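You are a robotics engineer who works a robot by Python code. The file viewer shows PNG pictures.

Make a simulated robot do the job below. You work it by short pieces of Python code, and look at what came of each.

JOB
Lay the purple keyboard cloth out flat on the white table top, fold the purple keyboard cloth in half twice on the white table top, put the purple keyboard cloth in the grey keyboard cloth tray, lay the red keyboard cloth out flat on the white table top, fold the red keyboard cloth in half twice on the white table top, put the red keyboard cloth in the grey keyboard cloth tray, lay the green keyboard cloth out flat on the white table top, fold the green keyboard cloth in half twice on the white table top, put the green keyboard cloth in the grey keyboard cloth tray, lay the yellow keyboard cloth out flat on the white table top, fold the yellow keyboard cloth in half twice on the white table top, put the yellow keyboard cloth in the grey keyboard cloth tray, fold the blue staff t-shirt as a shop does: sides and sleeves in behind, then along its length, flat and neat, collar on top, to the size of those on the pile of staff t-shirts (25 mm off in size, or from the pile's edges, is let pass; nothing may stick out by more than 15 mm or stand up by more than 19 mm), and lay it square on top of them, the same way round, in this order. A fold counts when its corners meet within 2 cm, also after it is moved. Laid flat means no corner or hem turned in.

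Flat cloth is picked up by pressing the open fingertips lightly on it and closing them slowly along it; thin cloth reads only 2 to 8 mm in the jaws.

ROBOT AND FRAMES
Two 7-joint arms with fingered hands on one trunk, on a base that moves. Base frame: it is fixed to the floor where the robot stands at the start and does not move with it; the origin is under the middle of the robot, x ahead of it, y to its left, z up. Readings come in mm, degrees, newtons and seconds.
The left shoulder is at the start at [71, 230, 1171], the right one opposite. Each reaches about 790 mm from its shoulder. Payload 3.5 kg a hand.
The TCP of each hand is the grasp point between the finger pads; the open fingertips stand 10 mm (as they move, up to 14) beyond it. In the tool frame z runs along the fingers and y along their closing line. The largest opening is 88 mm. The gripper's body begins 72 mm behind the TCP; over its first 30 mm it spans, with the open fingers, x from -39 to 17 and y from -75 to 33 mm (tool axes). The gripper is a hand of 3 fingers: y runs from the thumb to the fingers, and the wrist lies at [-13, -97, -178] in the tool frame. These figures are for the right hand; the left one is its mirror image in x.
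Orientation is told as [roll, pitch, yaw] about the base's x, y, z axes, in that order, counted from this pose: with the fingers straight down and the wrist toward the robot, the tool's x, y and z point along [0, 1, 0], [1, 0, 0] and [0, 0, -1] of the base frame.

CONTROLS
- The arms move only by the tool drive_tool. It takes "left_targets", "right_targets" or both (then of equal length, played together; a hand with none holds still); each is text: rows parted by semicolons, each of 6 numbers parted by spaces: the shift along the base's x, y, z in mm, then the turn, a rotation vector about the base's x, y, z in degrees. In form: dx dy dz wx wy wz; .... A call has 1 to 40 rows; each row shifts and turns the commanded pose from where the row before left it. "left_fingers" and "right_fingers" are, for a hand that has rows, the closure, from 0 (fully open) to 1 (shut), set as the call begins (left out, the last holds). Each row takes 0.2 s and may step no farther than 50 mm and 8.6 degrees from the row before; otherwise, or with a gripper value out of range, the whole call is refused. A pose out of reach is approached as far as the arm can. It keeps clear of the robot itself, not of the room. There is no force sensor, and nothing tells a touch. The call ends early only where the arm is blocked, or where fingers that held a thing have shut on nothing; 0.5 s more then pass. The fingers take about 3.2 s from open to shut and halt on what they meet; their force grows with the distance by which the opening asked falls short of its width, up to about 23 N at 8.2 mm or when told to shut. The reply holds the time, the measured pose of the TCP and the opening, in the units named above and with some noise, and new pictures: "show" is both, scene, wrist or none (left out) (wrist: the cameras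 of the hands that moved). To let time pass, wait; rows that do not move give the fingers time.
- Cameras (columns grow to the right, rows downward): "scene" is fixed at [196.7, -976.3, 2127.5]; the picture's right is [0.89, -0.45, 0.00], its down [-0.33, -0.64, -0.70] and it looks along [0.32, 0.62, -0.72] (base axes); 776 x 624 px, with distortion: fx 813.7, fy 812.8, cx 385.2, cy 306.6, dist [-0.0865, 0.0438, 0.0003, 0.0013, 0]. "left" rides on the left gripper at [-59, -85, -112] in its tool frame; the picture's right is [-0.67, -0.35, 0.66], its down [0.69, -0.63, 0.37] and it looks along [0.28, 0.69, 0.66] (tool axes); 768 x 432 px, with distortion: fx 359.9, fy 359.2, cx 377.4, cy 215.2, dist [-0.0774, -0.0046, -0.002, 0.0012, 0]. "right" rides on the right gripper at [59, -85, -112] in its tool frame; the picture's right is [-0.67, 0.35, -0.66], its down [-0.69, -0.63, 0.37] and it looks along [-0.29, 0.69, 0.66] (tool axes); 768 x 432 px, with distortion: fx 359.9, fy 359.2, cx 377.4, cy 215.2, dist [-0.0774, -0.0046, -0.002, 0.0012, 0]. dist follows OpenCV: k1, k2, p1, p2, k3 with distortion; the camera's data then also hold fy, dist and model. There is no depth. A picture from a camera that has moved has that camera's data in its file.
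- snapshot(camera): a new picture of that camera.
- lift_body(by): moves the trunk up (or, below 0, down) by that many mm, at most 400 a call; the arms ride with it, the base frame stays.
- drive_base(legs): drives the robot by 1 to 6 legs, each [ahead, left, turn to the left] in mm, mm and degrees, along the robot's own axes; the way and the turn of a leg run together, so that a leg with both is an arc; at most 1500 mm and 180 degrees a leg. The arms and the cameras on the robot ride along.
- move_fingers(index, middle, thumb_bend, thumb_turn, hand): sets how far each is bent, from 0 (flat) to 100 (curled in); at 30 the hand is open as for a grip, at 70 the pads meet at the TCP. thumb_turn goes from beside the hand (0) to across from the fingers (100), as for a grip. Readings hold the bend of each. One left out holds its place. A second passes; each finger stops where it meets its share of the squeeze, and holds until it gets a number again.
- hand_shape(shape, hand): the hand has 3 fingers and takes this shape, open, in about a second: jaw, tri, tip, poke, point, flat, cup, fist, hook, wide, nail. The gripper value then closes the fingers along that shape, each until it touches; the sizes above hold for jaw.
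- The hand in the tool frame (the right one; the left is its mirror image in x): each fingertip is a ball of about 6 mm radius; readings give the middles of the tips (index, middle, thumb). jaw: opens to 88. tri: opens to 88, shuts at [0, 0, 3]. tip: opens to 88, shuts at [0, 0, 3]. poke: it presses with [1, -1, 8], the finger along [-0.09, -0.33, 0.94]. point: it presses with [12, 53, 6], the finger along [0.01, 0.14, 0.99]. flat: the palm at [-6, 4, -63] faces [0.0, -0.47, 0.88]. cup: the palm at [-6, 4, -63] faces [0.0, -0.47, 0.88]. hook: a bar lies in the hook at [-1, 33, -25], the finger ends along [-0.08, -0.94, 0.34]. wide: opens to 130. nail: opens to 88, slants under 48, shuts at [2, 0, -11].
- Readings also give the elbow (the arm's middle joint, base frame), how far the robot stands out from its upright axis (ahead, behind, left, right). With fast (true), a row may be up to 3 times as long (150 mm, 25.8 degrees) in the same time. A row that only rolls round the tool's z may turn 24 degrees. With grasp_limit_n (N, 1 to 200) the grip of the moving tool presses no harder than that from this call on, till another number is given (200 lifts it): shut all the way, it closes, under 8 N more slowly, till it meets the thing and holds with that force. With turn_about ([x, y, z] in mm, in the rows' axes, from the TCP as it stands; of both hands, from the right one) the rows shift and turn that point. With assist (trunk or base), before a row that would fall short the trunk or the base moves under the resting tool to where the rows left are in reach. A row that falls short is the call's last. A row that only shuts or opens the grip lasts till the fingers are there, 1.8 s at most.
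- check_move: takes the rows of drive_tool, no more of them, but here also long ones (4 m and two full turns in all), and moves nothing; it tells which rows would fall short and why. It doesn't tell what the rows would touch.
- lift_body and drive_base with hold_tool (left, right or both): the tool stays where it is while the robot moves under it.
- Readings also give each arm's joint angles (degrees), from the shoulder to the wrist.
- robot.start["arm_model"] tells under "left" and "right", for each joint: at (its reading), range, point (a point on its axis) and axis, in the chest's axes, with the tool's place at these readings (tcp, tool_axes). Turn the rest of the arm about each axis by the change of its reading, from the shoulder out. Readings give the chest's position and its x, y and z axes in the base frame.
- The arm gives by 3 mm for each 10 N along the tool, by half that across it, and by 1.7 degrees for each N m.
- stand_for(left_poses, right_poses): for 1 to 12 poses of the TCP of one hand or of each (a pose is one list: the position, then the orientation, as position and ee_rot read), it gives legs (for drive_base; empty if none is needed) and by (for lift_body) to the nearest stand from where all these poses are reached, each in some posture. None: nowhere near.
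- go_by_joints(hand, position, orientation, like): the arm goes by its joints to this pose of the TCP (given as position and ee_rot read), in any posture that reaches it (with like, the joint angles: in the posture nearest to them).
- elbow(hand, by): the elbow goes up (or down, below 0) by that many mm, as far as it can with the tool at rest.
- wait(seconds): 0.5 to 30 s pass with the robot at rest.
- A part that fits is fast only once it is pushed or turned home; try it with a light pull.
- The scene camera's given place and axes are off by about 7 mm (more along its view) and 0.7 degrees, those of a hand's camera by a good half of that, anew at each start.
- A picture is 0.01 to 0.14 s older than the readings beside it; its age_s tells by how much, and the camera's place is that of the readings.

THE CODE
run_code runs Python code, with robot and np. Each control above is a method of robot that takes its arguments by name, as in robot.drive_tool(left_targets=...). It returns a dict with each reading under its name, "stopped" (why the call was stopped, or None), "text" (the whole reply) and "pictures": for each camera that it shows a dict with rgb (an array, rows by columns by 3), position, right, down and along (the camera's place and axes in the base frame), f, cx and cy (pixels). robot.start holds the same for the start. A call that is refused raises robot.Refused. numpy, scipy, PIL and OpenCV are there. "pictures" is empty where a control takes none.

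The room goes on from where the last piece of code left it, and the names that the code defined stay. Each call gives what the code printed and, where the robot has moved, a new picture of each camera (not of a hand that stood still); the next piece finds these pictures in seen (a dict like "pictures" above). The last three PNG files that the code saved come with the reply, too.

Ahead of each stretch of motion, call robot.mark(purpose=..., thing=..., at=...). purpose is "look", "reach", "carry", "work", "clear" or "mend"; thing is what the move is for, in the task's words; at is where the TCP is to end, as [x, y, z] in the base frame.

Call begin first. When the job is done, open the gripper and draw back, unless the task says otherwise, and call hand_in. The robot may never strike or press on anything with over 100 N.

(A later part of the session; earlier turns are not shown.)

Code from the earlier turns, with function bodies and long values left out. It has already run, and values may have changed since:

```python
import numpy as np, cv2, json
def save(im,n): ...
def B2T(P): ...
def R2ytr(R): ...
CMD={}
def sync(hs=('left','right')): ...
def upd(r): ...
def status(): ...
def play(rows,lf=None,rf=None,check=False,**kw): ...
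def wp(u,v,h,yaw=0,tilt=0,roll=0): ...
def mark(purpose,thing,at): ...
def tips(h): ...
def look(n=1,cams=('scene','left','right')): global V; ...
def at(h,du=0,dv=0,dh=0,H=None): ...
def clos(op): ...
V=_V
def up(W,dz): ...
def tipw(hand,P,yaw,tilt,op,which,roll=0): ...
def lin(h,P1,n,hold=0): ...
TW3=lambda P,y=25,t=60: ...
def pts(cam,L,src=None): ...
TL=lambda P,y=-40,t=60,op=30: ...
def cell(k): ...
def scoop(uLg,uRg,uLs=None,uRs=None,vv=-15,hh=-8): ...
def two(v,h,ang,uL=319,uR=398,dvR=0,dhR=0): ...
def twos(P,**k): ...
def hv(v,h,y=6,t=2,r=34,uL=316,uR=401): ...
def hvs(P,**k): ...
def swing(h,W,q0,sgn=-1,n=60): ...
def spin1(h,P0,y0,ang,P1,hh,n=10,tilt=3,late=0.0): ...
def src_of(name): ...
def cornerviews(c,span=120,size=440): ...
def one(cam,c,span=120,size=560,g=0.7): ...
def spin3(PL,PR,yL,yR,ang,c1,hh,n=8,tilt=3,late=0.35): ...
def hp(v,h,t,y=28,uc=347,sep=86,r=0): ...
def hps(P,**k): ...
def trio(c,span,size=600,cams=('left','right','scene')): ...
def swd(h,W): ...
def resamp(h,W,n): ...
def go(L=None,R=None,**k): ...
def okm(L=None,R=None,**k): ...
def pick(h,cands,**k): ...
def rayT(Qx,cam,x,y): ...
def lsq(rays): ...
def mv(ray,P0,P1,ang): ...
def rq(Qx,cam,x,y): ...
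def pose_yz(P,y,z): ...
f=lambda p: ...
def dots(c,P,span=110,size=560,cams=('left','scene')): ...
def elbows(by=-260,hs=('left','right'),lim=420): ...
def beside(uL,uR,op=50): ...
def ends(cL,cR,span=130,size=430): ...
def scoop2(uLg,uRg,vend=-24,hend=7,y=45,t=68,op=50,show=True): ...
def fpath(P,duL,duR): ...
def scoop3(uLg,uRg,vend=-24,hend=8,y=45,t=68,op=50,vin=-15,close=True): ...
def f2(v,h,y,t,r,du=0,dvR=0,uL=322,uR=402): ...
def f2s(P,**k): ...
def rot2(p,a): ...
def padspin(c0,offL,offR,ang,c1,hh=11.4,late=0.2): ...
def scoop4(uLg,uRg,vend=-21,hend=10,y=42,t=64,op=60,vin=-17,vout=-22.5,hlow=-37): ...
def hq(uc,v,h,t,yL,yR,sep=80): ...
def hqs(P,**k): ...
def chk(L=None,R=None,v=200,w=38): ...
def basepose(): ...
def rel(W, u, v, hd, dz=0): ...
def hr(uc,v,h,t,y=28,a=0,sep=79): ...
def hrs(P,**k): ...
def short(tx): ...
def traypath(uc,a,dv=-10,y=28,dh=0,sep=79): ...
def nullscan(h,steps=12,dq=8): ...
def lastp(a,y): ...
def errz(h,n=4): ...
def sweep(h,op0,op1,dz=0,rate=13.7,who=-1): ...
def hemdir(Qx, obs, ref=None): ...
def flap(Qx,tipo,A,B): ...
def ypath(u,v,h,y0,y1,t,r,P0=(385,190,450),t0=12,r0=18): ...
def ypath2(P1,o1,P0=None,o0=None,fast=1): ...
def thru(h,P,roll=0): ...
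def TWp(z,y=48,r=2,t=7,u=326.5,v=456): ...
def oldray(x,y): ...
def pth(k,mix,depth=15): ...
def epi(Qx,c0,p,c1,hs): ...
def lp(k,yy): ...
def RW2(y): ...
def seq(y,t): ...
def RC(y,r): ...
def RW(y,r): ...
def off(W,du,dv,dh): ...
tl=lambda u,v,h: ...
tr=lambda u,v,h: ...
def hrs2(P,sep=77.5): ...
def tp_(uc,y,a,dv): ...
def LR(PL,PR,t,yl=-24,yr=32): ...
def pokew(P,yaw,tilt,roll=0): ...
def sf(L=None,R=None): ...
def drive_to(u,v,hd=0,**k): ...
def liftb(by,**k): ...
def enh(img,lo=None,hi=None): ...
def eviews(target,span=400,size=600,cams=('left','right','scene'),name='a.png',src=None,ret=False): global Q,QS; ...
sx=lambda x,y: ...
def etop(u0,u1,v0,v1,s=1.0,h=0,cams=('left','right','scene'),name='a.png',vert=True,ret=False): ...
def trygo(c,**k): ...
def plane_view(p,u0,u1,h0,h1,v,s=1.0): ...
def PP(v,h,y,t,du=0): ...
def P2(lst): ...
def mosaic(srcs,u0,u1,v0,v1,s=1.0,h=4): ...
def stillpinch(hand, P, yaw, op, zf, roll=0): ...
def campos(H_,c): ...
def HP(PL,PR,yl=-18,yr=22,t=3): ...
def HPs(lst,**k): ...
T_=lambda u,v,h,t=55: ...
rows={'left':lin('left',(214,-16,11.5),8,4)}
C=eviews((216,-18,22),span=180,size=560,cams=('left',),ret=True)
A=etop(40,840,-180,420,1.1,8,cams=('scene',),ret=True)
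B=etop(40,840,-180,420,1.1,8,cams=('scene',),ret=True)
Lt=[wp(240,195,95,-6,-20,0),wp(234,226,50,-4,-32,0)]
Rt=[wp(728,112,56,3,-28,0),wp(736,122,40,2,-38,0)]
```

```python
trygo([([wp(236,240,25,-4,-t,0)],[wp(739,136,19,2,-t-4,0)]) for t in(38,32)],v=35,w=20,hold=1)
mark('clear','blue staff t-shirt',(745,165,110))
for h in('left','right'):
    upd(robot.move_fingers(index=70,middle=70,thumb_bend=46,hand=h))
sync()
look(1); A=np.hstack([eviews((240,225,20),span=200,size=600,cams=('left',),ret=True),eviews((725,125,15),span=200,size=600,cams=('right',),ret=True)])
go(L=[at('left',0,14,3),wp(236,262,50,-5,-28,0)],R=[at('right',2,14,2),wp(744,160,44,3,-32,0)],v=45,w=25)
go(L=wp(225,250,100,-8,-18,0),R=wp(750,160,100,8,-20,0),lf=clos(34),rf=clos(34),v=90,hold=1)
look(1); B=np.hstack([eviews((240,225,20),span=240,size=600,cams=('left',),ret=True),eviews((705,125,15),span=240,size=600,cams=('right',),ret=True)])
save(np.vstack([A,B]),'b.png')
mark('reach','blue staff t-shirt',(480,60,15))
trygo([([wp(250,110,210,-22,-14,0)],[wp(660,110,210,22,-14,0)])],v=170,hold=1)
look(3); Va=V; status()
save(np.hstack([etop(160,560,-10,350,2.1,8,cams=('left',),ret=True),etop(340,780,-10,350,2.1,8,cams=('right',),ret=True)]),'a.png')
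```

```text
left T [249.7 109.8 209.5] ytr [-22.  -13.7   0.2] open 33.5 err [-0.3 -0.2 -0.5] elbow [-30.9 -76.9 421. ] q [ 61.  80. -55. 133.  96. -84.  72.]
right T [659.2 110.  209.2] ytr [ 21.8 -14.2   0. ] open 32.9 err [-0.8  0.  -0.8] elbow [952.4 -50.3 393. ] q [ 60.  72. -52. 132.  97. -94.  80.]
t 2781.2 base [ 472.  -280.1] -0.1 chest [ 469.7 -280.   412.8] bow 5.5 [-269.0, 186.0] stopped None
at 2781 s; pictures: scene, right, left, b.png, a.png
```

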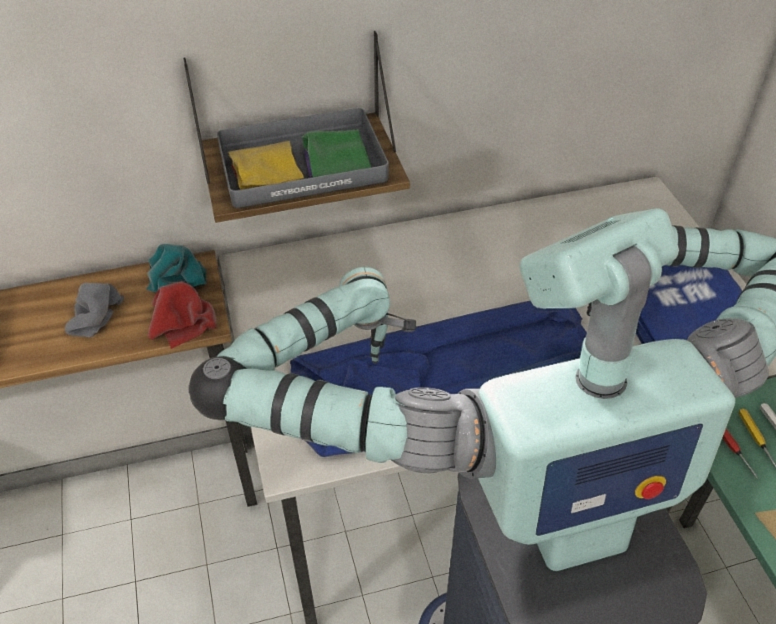

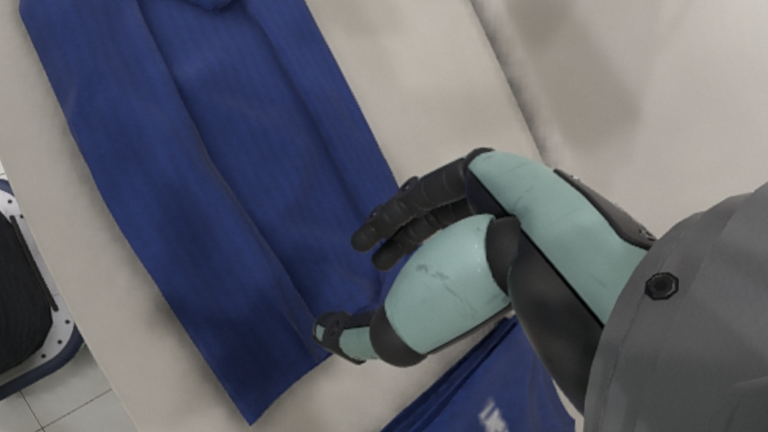

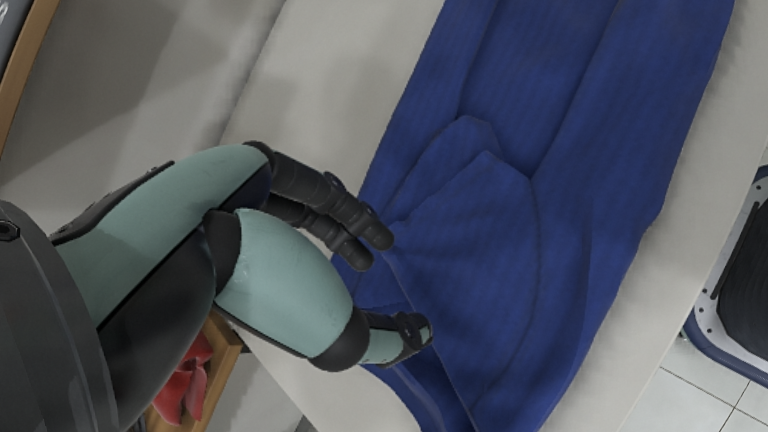

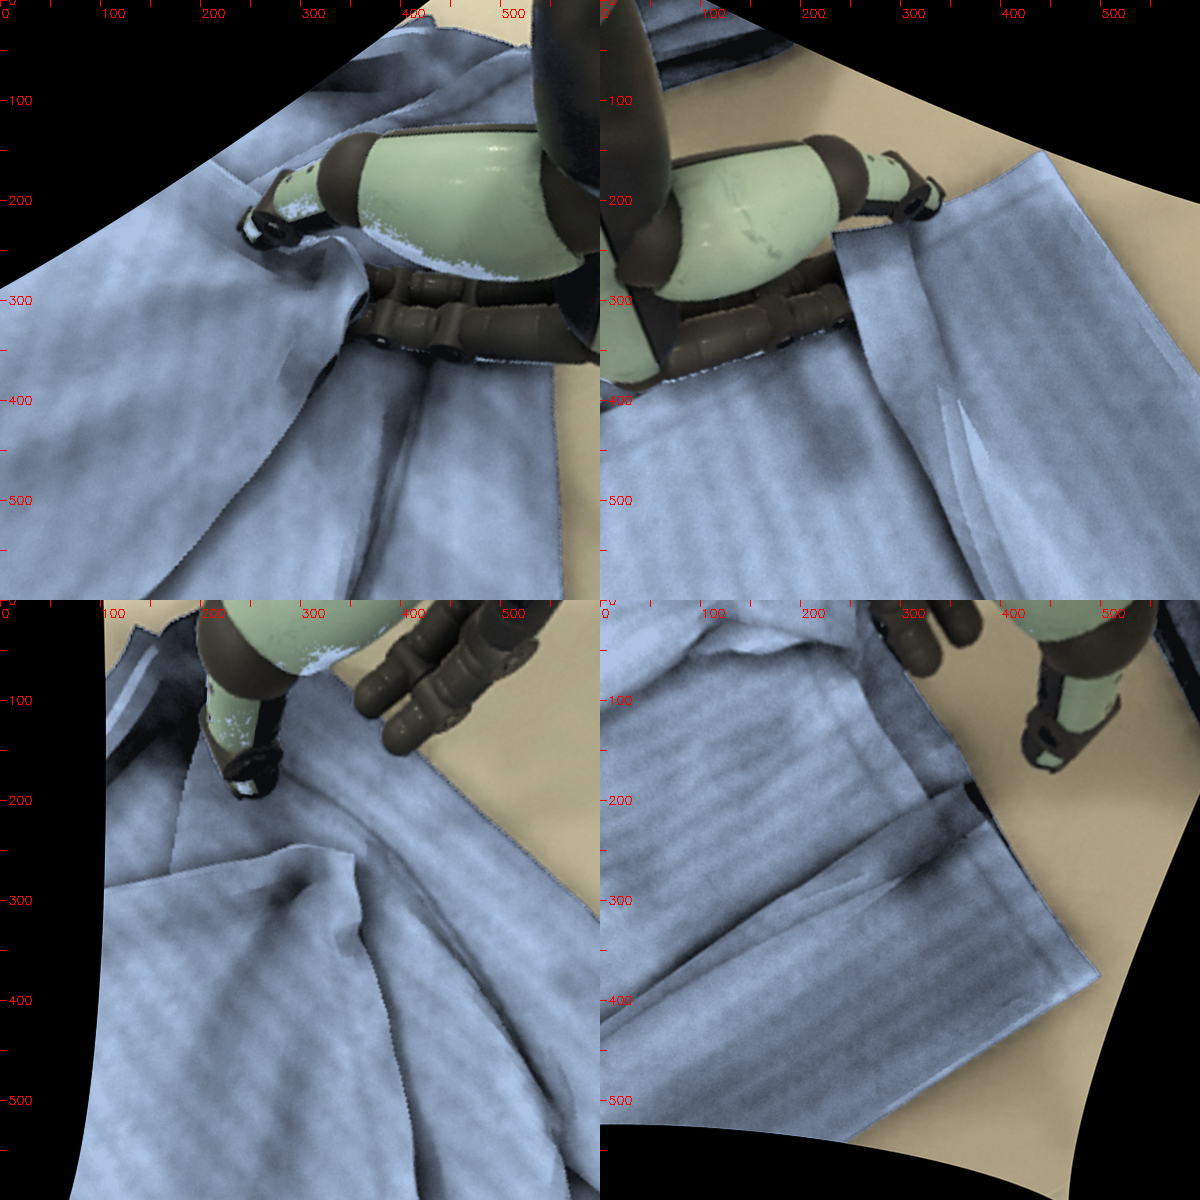

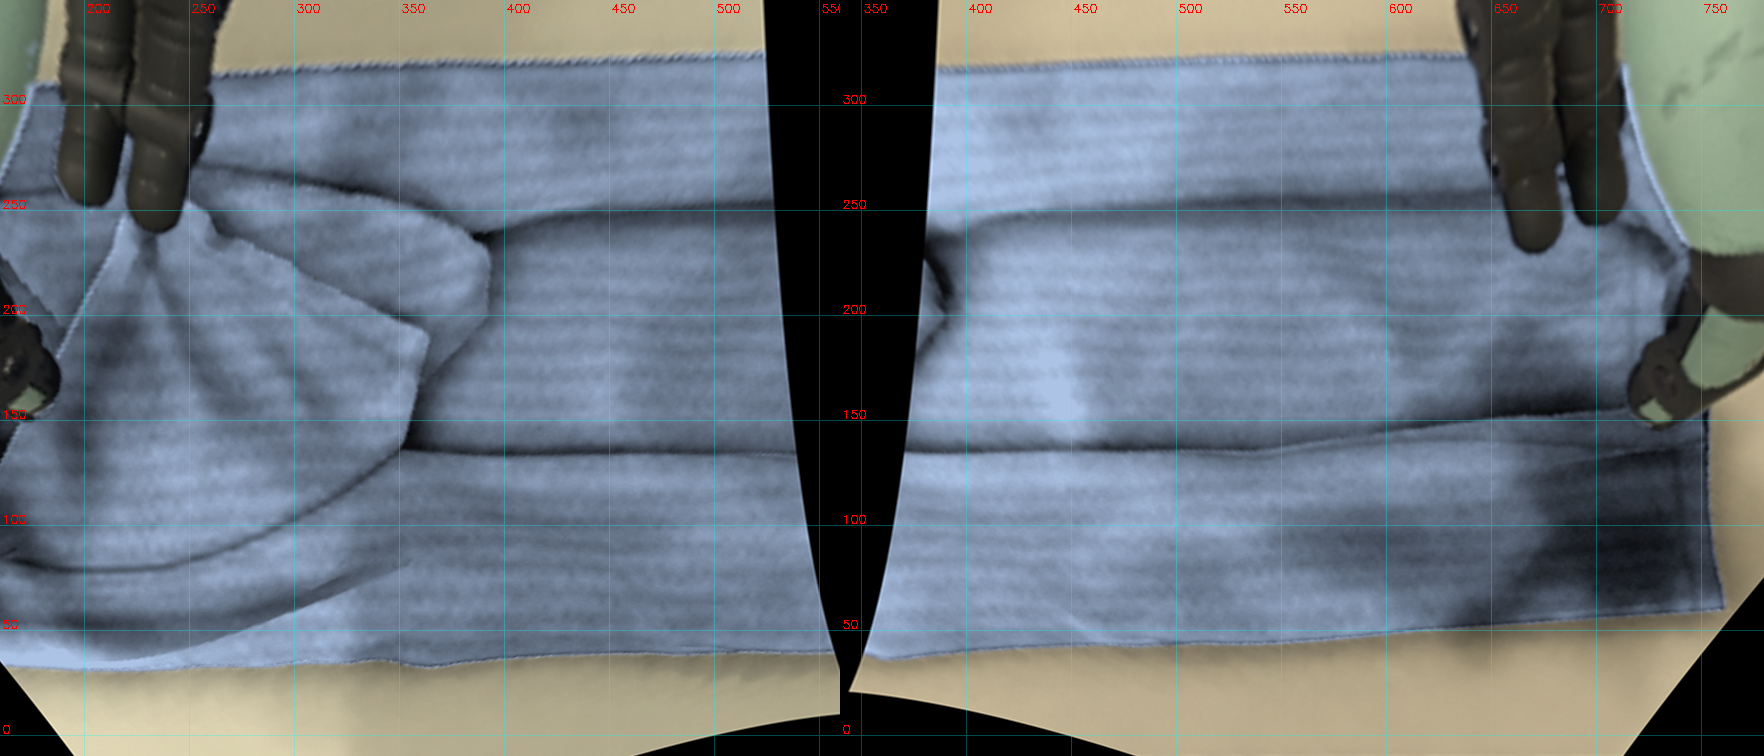

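```python
mark('work','blue staff t-shirt',(750,72,15))
hh=15.0
L_,R_=HPs([((400,54,60),(505,58,60)),((400,50,hh+1),(505,55,hh+1))])
trygo([(L_,R_)],lf=clos(9),rf=clos(9),v=[150,50],hold=1)
L_,R_=HPs([((388,49,hh),(517,55,hh)),((300,45,hh),(595,61,hh)),((200,44,hh),(685,68,hh)),((122,50,hh),(748,72,hh))])
trygo([(L_,R_)],v=60,hold=1)
print(tips('left')[:,2],tips('right')[:,2],errz('left'),errz('right'))
L_,R_=HPs([((120,50,55),(750,72,55))])
go(L=L_,R=R_,v=80)
mark('reach','blue staff t-shirt',(130,270,15))
trygo([([wp(40,130,170,-55,6,0)],[wp(800,150,170,55,6,0)])],lf=clos(34),rf=clos(34),v=170,hold=1)
look(3); Va=V; status()
save(np.hstack([etop(40,440,-10,350,2.2,8,cams=('left',),ret=True),etop(400,800,-10,350,2.2,8,cams=('right',),ret=True)]),'a.png')
save(np.hstack([enh(V['left']['rgb']),enh(V['right']['rgb'])]),'b.png')
etop(40,840,-40,400,1.2,8,cams=('scene',),name='c.png')
```

```text
[11.7 12.3 12.1] [12.1 12.5 11.9] [-0.  -0.7 -0.2] [-0.2 -0.1 -0.3]
left T [ 39.5 129.1 170.4] ytr [-55.1   6.2   0.2] open 32.6 err [-0.5 -0.9  0.4] elbow [ -50.8 -162.8  505. ] q [ 100.  102. -129.   98.  -27.   44.   74.]
right T [799.6 150.3 169.8] ytr [54.8  6.   0. ] open 34.6 err [-0.4  0.3 -0.2] elbow [ 990.4 -139.4  482. ] q [ 77.  97. -96. 111. 146. -31. -53.]
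t 2794.0 base [ 472.  -280.1] -0.1 chest [ 469.7 -281.   413.7] bow 5.4 [-269.0, 186.0] stopped None
at 2794 s; pictures: scene, right, left, a.png, b.png, c.png
```

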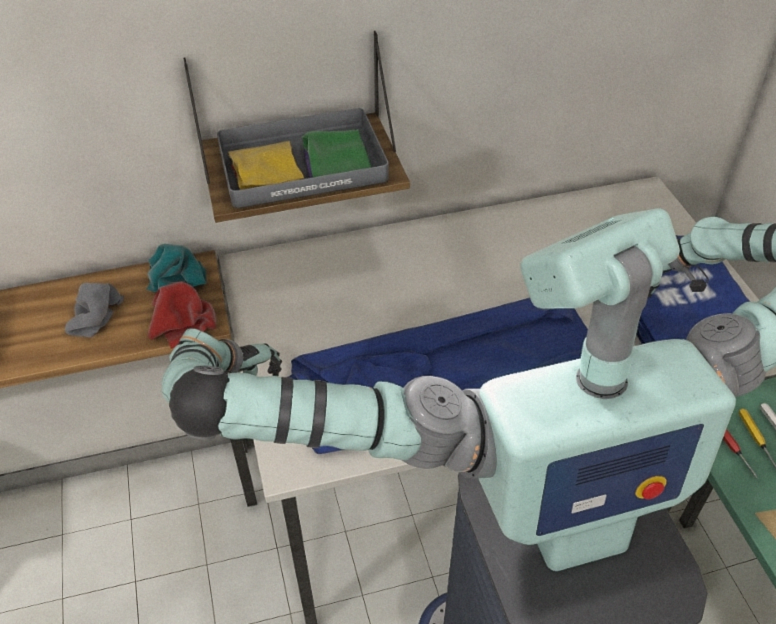

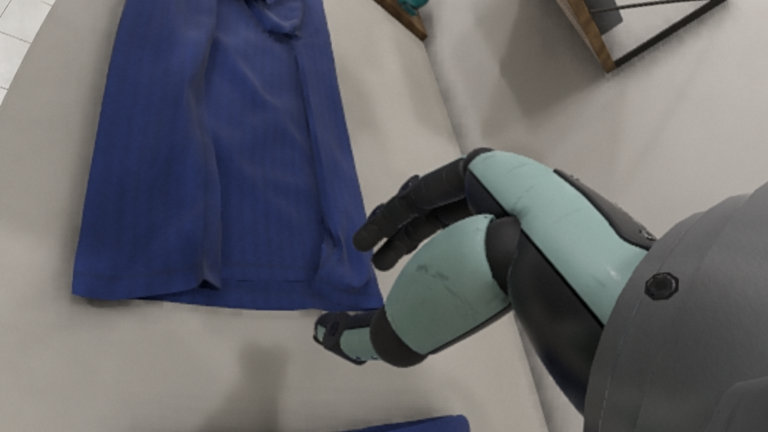

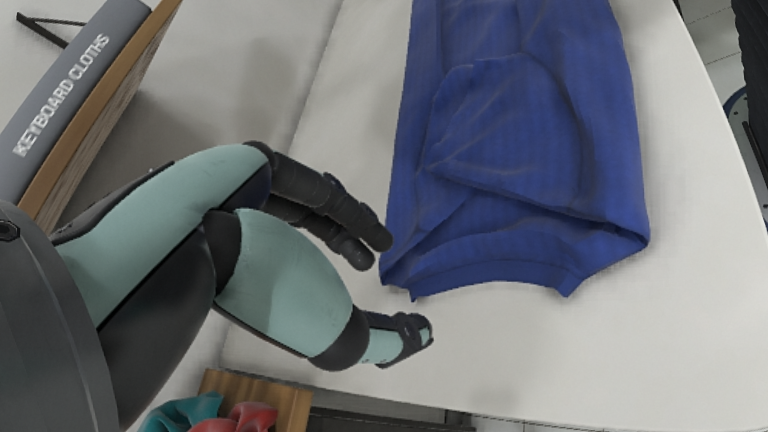

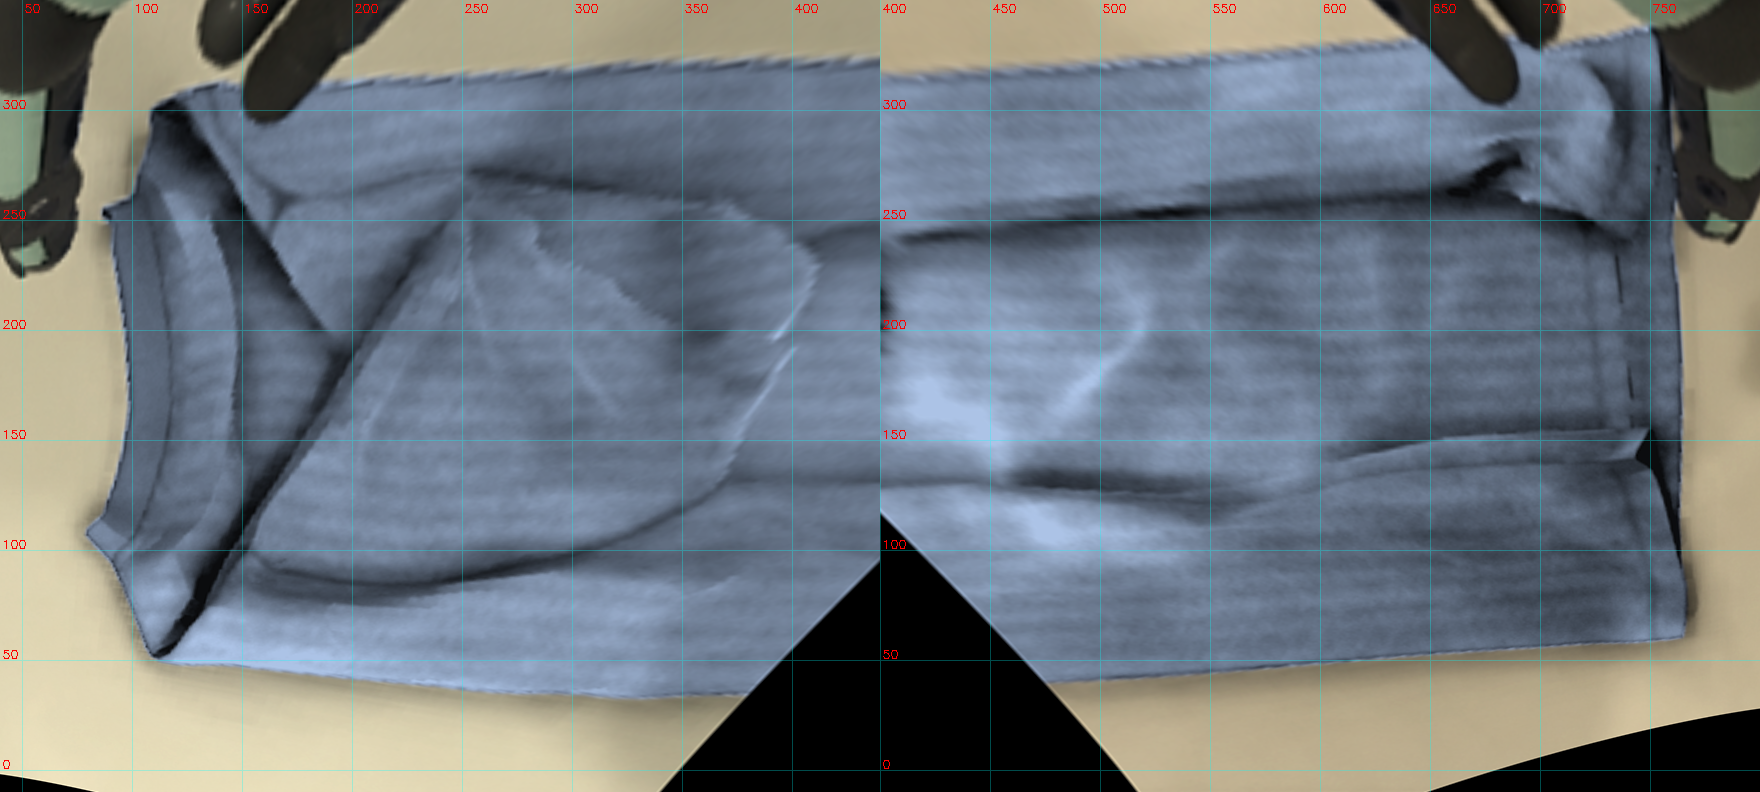

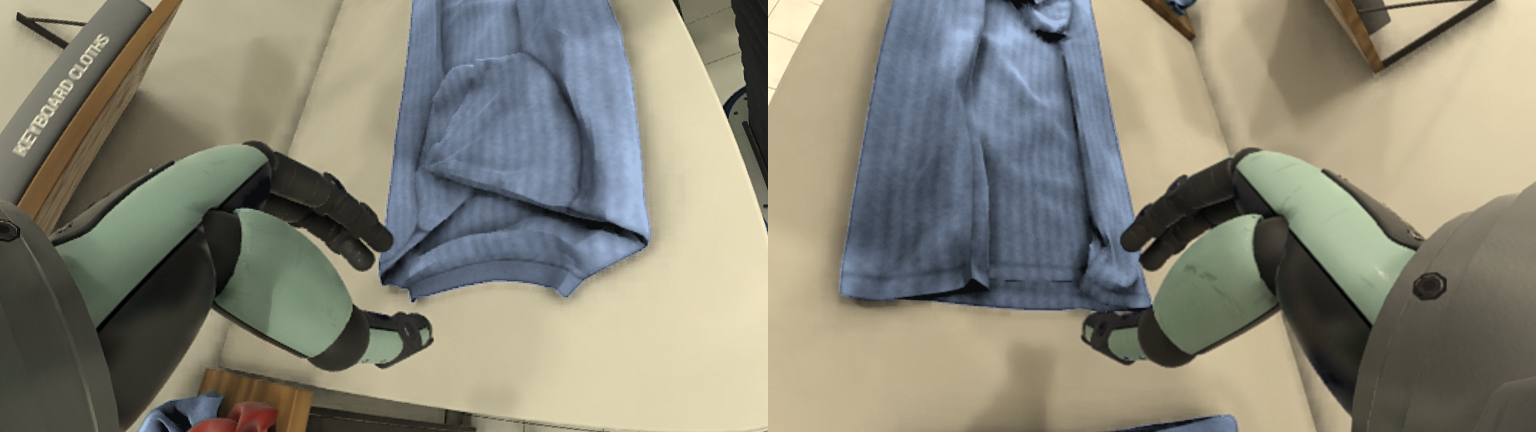

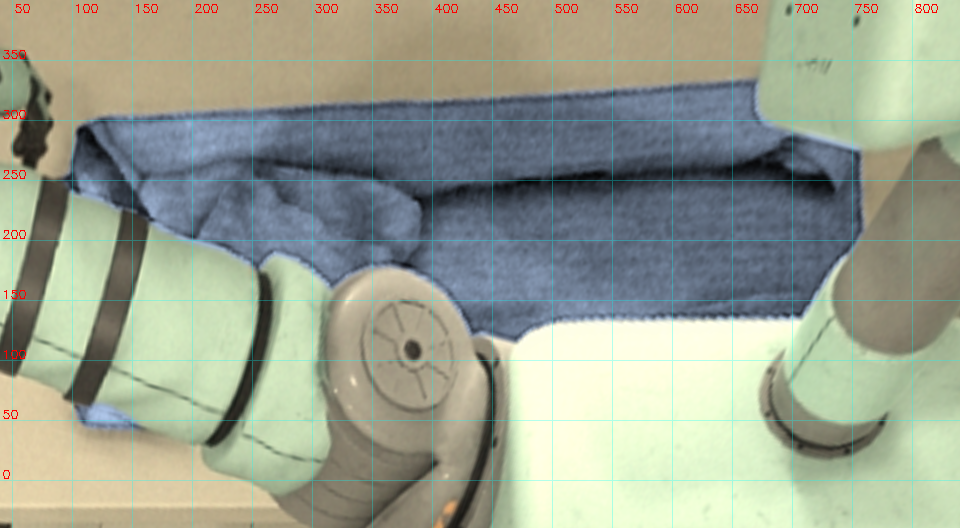

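```python
mark('work','blue staff t-shirt',(165,50,15))
go(L=wp(130,200,170,-50,6,0),R=wp(640,130,190,50,6,0),v=170)
drive_to(400,-240,0); liftb(-70)
status()
hh=15.0
def SP(PL,PR,yl=-65,yr=65,tl=3,tr=3): return wp(*PL,yl,tl,0),wp(*PR,yr,tr,0)
def SPs(lst,**k):
    a=[SP(l,r,**k) for l,r in lst]; return [x[0] for x in a],[x[1] for x in a]
c=[SPs([((130,260,110),(330,100,110)),((168,274,55),(166,76,55)),((168,274,hh+0.5),(166,76,hh+0.5))],yl=-y,yr=y) for y in(65,50,40)]
trygo(c,lf=clos(9),rf=clos(9),v=[190,150,50],hold=1)
yy=R2ytr(CMD['right'][1])[0]; print(yy)
L_,R_=SPs([((166,294,hh),(163,50,hh))],yl=-yy,yr=yy); go(L=L_,R=R_,v=25,hold=1)
print(tips('left')[:,2],tips('right')[:,2],errz('left'),errz('right'))
L_,R_=SPs([((166,294,50),(163,50,50)),((120,280,110),(190,60,110))],yl=-yy,yr=yy); go(L=L_,R=R_,v=[80,130],hold=1)
look(3); status()
save(np.hstack([etop(50,330,-10,350,2.2,8,cams=('left',),ret=True),etop(50,330,-10,350,2.2,8,cams=('right',),ret=True),etop(50,330,-10,350,2.0,8,cams=('scene',),ret=True)[:0].reshape(0,0,3) if False else np.pad(etop(50,300,-10,350,2.2,8,cams=('scene',),ret=True),((0,0),(0,0),(0,0)))]),'a.png')
```

```text
left T [ 56.4 239.2 101. ] ytr [-50.    6.1  -0. ] open 32.6 err [0. 0. 0.] elbow [-118.3  -64.6  414. ] q [  89.   97. -104.  108.  -47.   29.  114.]
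right T [567.  170.5 121.1] ytr [50.   5.7 -0.1] open 34.6 err [0. 0. 0.] elbow [905.  -28.5 370. ] q [ 71.  87. -73. 137.  72. -40.  41.]
t 2798.6 base [ 394.9 -236.8] -0.2 chest [ 396.6 -216.1  340.7] bow 10.1 [-199.0, 256.0] stopped None
64.99999999999997
[12.3 12.2 12.9] [10.6 12.  10.8] [ 0.4 -0.2 -1.2] [-0.6  0.2 -1.2]
left T [120.3 279.7 108.5] ytr [-65.2   3.2   0. ] open 9.3 err [ 0.3 -0.3 -1.5] elbow [-87.9   5.1 403. ] q [  92.   83. -100.   98.  -53.   42.  109.]
right T [189.6  59.5 108.7] ytr [65.1  3.1  0.2] open 9.1 err [-0.4 -0.5 -1.3] elbow [560.8 127.4 277. ] q [ 89.   8. -77. 109.  67. -81.  81.]
t 2807.6 base [ 394.8 -236.8] -0.2 chest [ 395.  -215.3  340.1] bow 10.1 [-199.0, 256.0] stopped None
at 2808 s; pictures: scene, right, left, a.png
```

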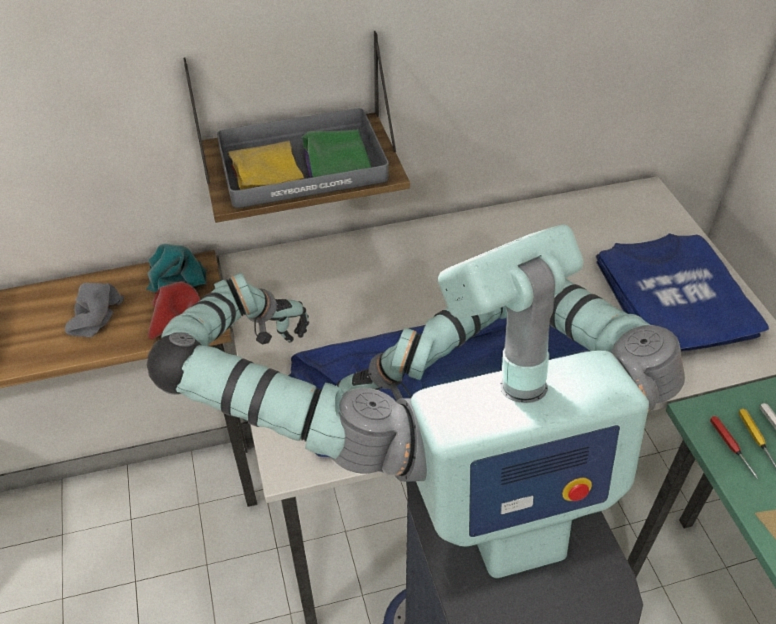

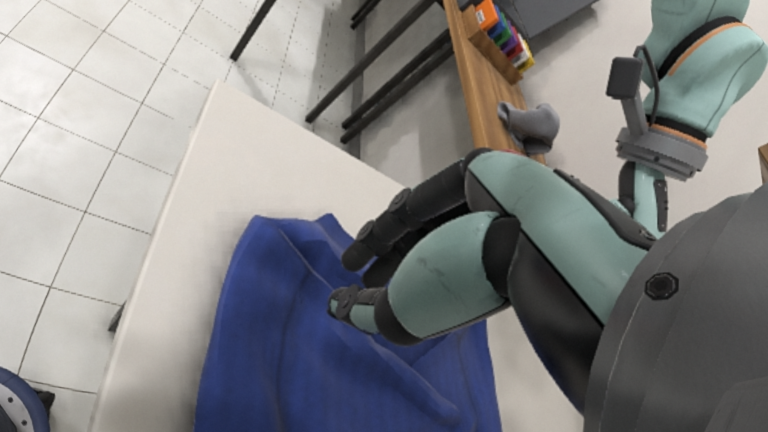

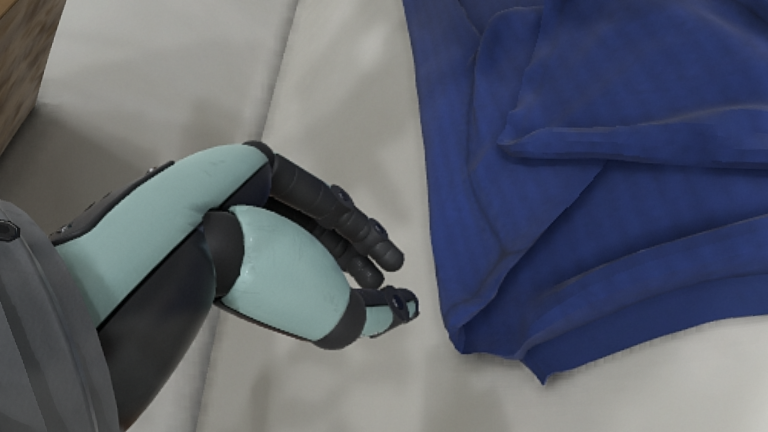

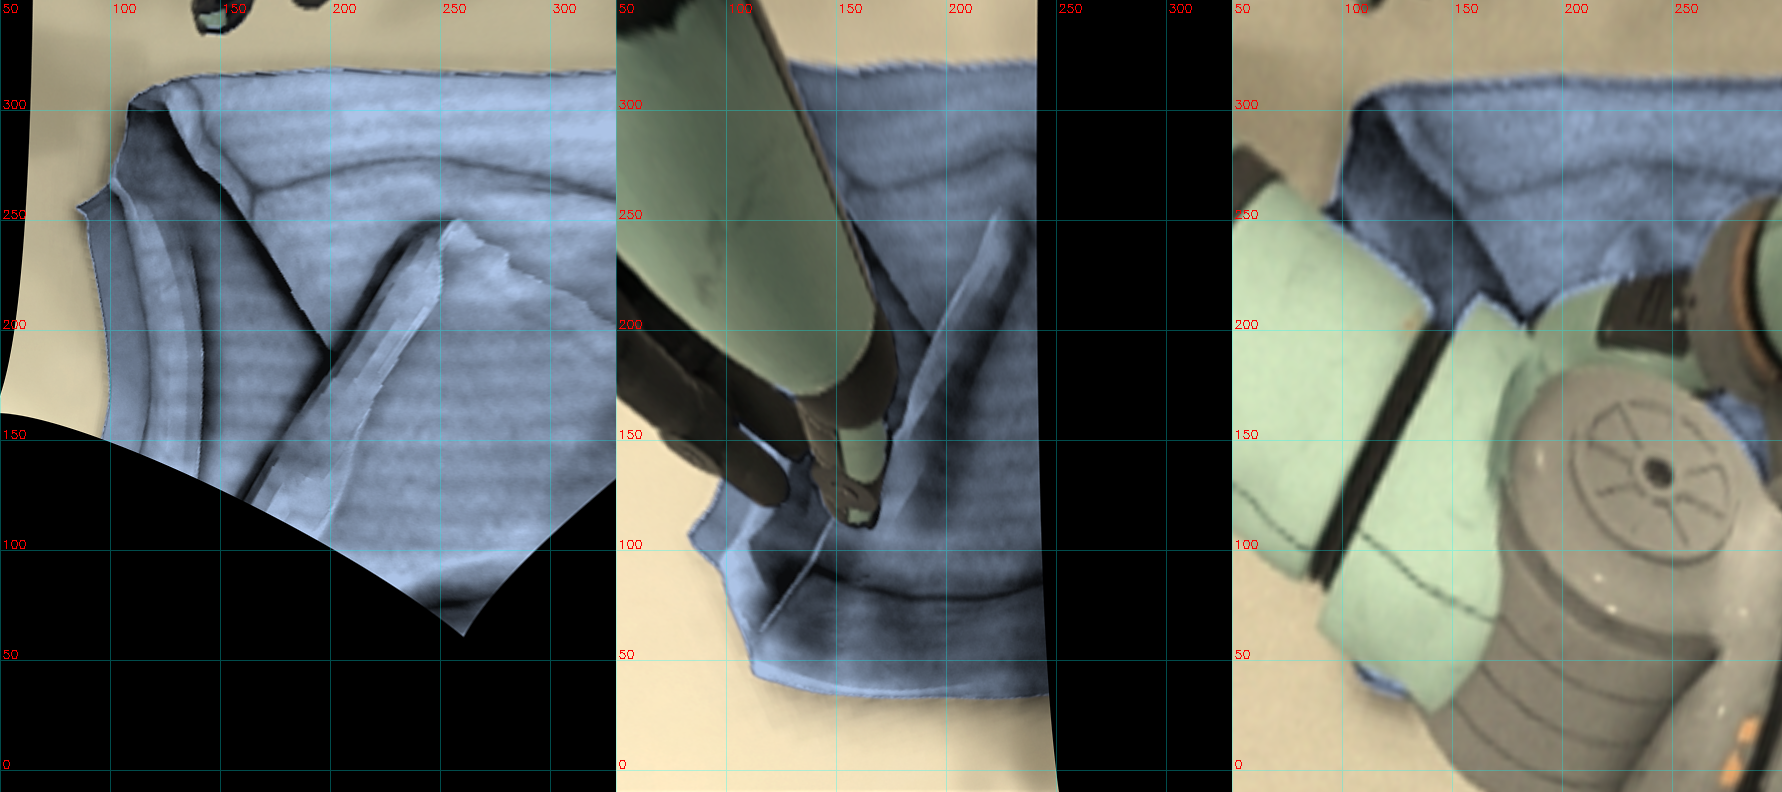

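```python
mark('work','blue staff t-shirt',(375,205,17))
def press(L,R,dh=42,lf=None,rf=None,v=170,hold=1):
    l=None if L is None else [up(L,dh),L]; r=None if R is None else [up(R,dh),R]
    trygo([(l,r)],lf=lf,rf=rf,v=[v,60],hold=hold)
    e=[errz(h)[2].round(1) for h,W in(('left',L),('right',R)) if W is not None]
    go(L=None if L is None else up(L,dh),R=None if R is None else up(R,dh),v=90)
    return e
print(press(wp(124,300,14.5,-60,3,0),wp(126,47,14.5,65,3,0)))
print(press(wp(222,207,18,-32,1,0),None,lf=clos(55)))
trygo([([wp(370,200,62,-30,1,0)],[wp(176,120,60,62,3,0)])],v=150) if False else None
print(press(wp(168,112,17,-32,1,0),None) if False else '')
go(R=wp(330,40,120,55,3,0),v=170)
print(press(wp(170,115,16.5,-32,1,0),None))
go(R=wp(560,80,130,50,3,0),v=190)
print(press(wp(372,203,17,-28,1,0),None))
mark('reach','blue staff t-shirt',(745,85,13))
go(L=wp(330,230,150,-50,0,0),R=wp(520,110,130,65,0,0),v=170,hold=1)
look(3); status()
save(np.hstack([etop(200,620,-10,350,2.1,8,cams=('left',),ret=True),etop(100,520,-10,350,2.1,8,cams=('right',),ret=True)]),'a.png')
```

```text
[np.float64(-0.6), np.float64(-1.2)]
[np.float64(-0.7)]

[np.float64(-1.0)]
8 rows: right hand would fall short: row 3, 4, 5, 6, 7, 8 (row 3: the arm would meet the robot's body; short by 32.0 mm and 1.0 degrees; the last pose is in reach with the trunk moved by 50.0 mm; with assist the robot looks for a place from which the rows are in reach)
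Traceback (most recent call last):
  File "code806", line 14, in <module>
    go(R=wp(560,80,130,50,3,0),v=190)
    ~~^^^^^^^^^^^^^^^^^^^^^^^^^^^^^^^
  File "code559", line 15, in go
    return go_old(L=L,R=R,**k)
  File "code37", line 11, in go
    if not ok and not force: raise RuntimeError('not in reach')
                             ^^^^^^^^^^^^^^^^^^^^^^^^^^^^^^^^^^
RuntimeError: not in reach
at 2821 s; pictures: scene, right, left
```

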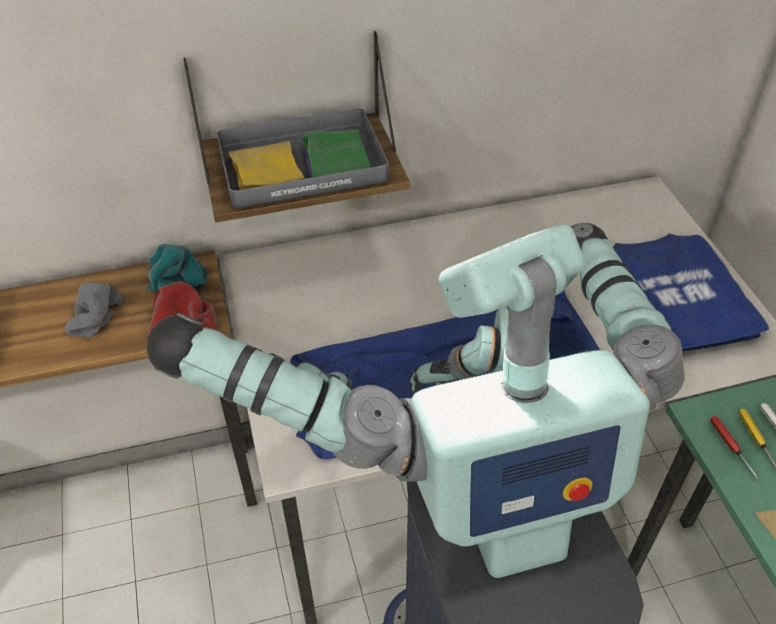

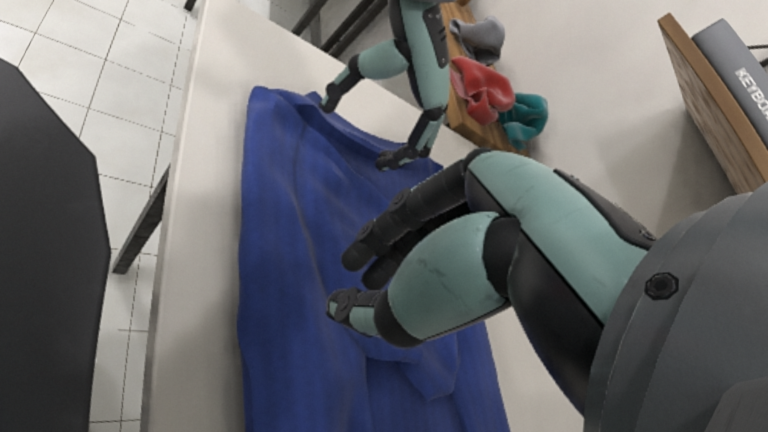

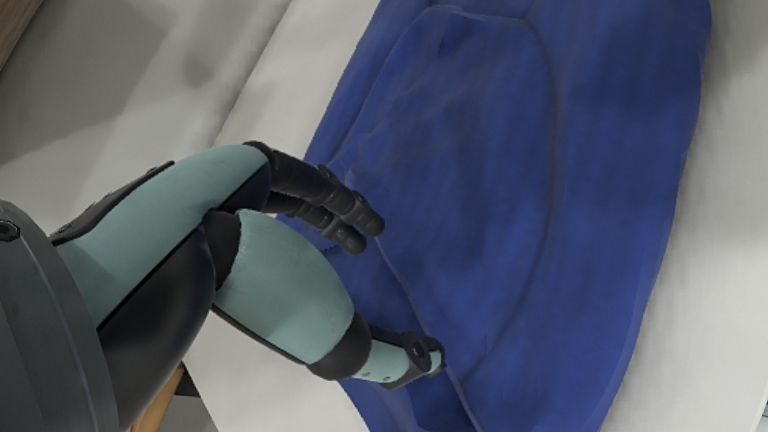

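```python
trygo([(None,[wp(400,150,130,55,3,0),wp(570,200,130,55,3,0)])],v=190)
print(press(wp(372,203,17,-28,1,0),None))
go(L=wp(430,280,130,-50,2,0),R=wp(600,120,130,70,2,0),v=170,lf=clos(34),rf=clos(34))
look(2); A=etop(330,640,-10,350,2.0,8,cams=('left',),ret=True)
mark('reach','blue staff t-shirt',(745,85,13))
drive_to(590,-250,0)
trygo([([wp(700,300,105,-y,2,0)],[wp(790,85,105,85,2,0)]) for y in(80,70,60)],v=150,hold=1)
status(); look(3); Va=V
save(np.hstack([etop(640,820,200,370,4.5,6,cams=('left',),ret=True),etop(640,820,30,200,4.5,6,cams=('right',),ret=True)]),'a.png')
etop(40,840,-40,400,1.2,8,cams=('scene',),name='c.png')
```

```text
[np.float64(-1.2)]
left T [699.7 300.  105. ] ytr [-80.   2.   0.] open 34.3 err [-0.3  0.   0. ] elbow [468.9  98.  454. ] q [ 127.   10. -145.   67.   34.   36.   79.]
right T [789.6  85.2 105.5] ytr [85.1  2.  -0.1] open 33.5 err [-0.4  0.2  0.5] elbow [1110.2  -62.3  398. ] q [ 80.  93. -88. 137. 118. -38. -31.]
t 2834.7 base [ 594.  -252.9] -0.1 chest [ 598.7 -228.3  340.6] bow 10.1 [-199.0, 256.0] stopped None
at 2835 s; pictures: scene, right, left, a.png, c.png
```

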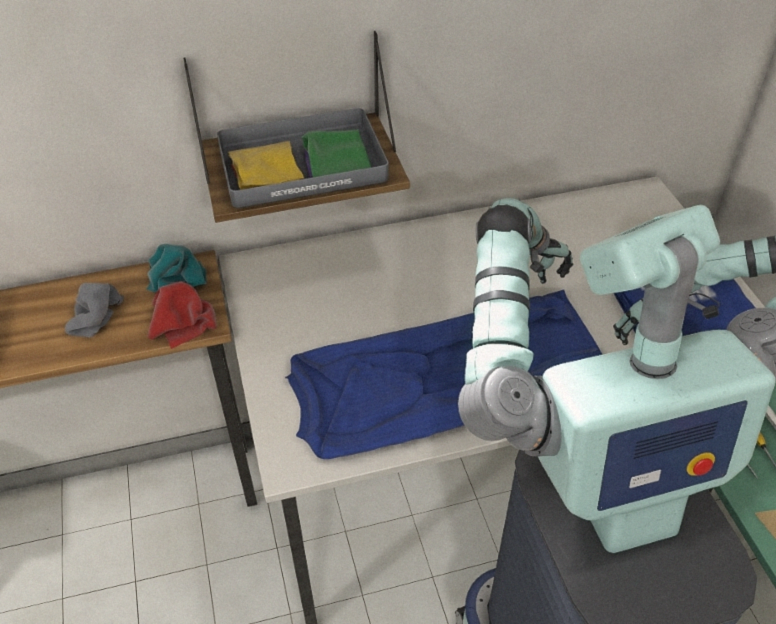

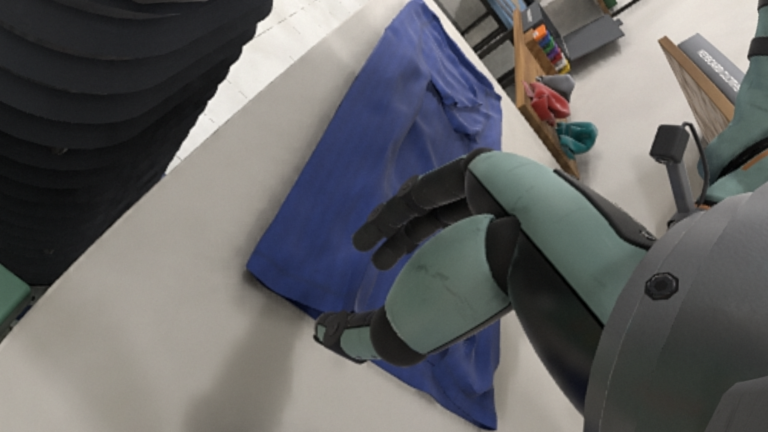

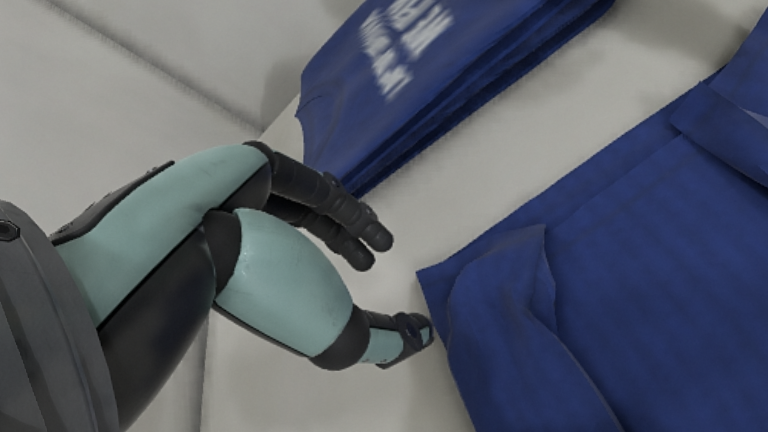

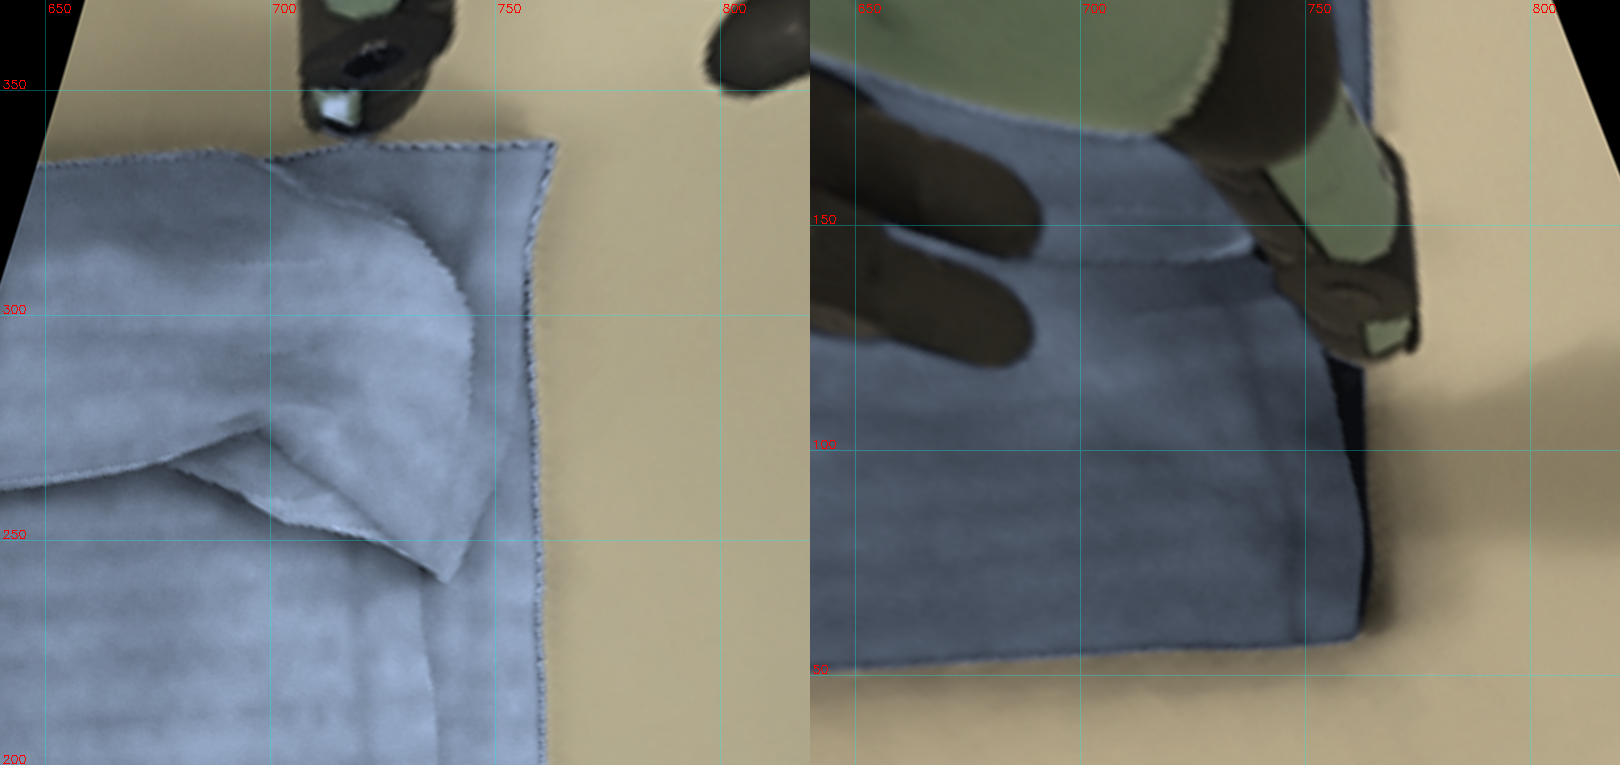

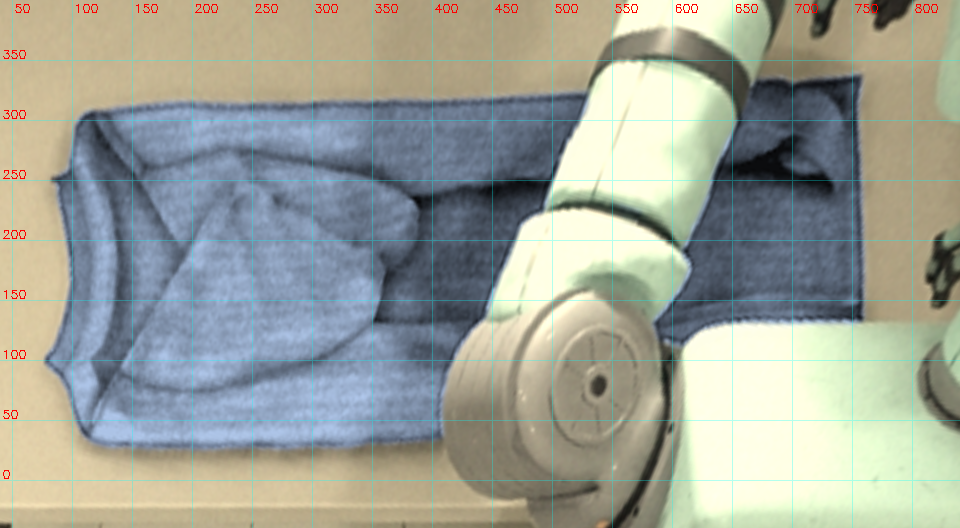

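```python
drive_to(622,-228,0,hold_tool='both')
def stillfing(hand,P,yaw,op,zt):
    # finger tips at P, thumb tip at height zt; the thumb closes on still fingers
    best=None
    for t in np.arange(-25,25,0.1):
        W=tipw(hand,P,yaw,t,op,'fingers'); Wf=tipw(hand,(0,0,zt),yaw,t,op,'thumb')
        e=abs(B2T(W[0])[2]-B2T(Wf[0])[2])
        if best is None or e<best[0]: best=(e,t,W)
    G0=best[2]; G1=(G0[0]+G0[1]@np.array([0,op/2,0]),G0[1])
    G1=up(G1,B2T(G0[0])[2]-B2T(G1[0])[2])
    return G0,G1,best[1]
GL0,GL1,tL=stillfing('left',(766,312,6.9),-82,34,11.0)
GR0,GR1,tR=stillpinch('right',(770,84,6.6),86,34,11.0)
print(tL,tR,B2T(GL0[0]),B2T(GL1[0]),B2T(GR0[0]),B2T(GR1[0]))
def FP(lst,vL=312,vR=84,yl=-82,yr=86):
    return [wp(u,vL,h,yl,tl,0) for u,h,tl,tr in lst],[wp(u,vR,h,yr,tr,0) for u,h,tl,tr in lst]
path=[(770,120,5,15),(780,290,20,10),(700,295,18,0),(600,215,22,-12),(500,115,30,-25),(420,32,40,-35)]
L_,R_=FP(path)
ok,n,tx=chk([GL0,GL1]+L_,[GR0,GR1]+R_,240,42); print(ok,n,tx[:900])
status()
```

```text
-2.699999999999683 7.699999999999918 [743.4 306.8  11.3] [760.2 309.2  11.3] [747.   85.6  11.1] [763.8  84.4  11.1]
False 24 right hand would fall short: row 24 (row 24: the arm would meet the robot's body; short by 19.0 mm and 2.0 degrees; no clear posture reaches the last pose from here; it does with the base 71.0 mm ahead and 71.0 to the left; it does with the tool turned by [-5.0, 13.0, -6.0] degrees about the base axes; with assist the robot looks for a place from which the rows are in reach)
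left fingertips at the last pose, as now bent (base frame): [[851.0, 57.0, 825.0], [851.0, 71.0, 825.0], [815.0, 65.0, 796.0]]
right fingertips at the last pose, as now bent (base frame): [[767.0, -160.0, 797.0], [771.0, -147.0, 797.0], [804.0, -164.0, 824.0]]
left T [700.9 299.8 104.9] ytr [-79.9   2.    0. ] open 34.3 err [0. 0. 0.] elbow [466.7 123.  477. ] q [ 129.   17. -142.   80.   36.   29.   74.]
right T [791.   84.7 105.3] ytr [85.   2.  -0.1] open 33.5 err [0. 0. 0.] elbow [1134.   -24.6  394. ] q [ 81.  91. -89. 143. 104. -36. -15.]
t 2836.5 base [ 626.6 -231.1] -0.4 chest [ 627.8 -203.7  340.6] bow 10.1 [-199.0, 256.0] stopped None
at 2837 s; pictures: scene
```

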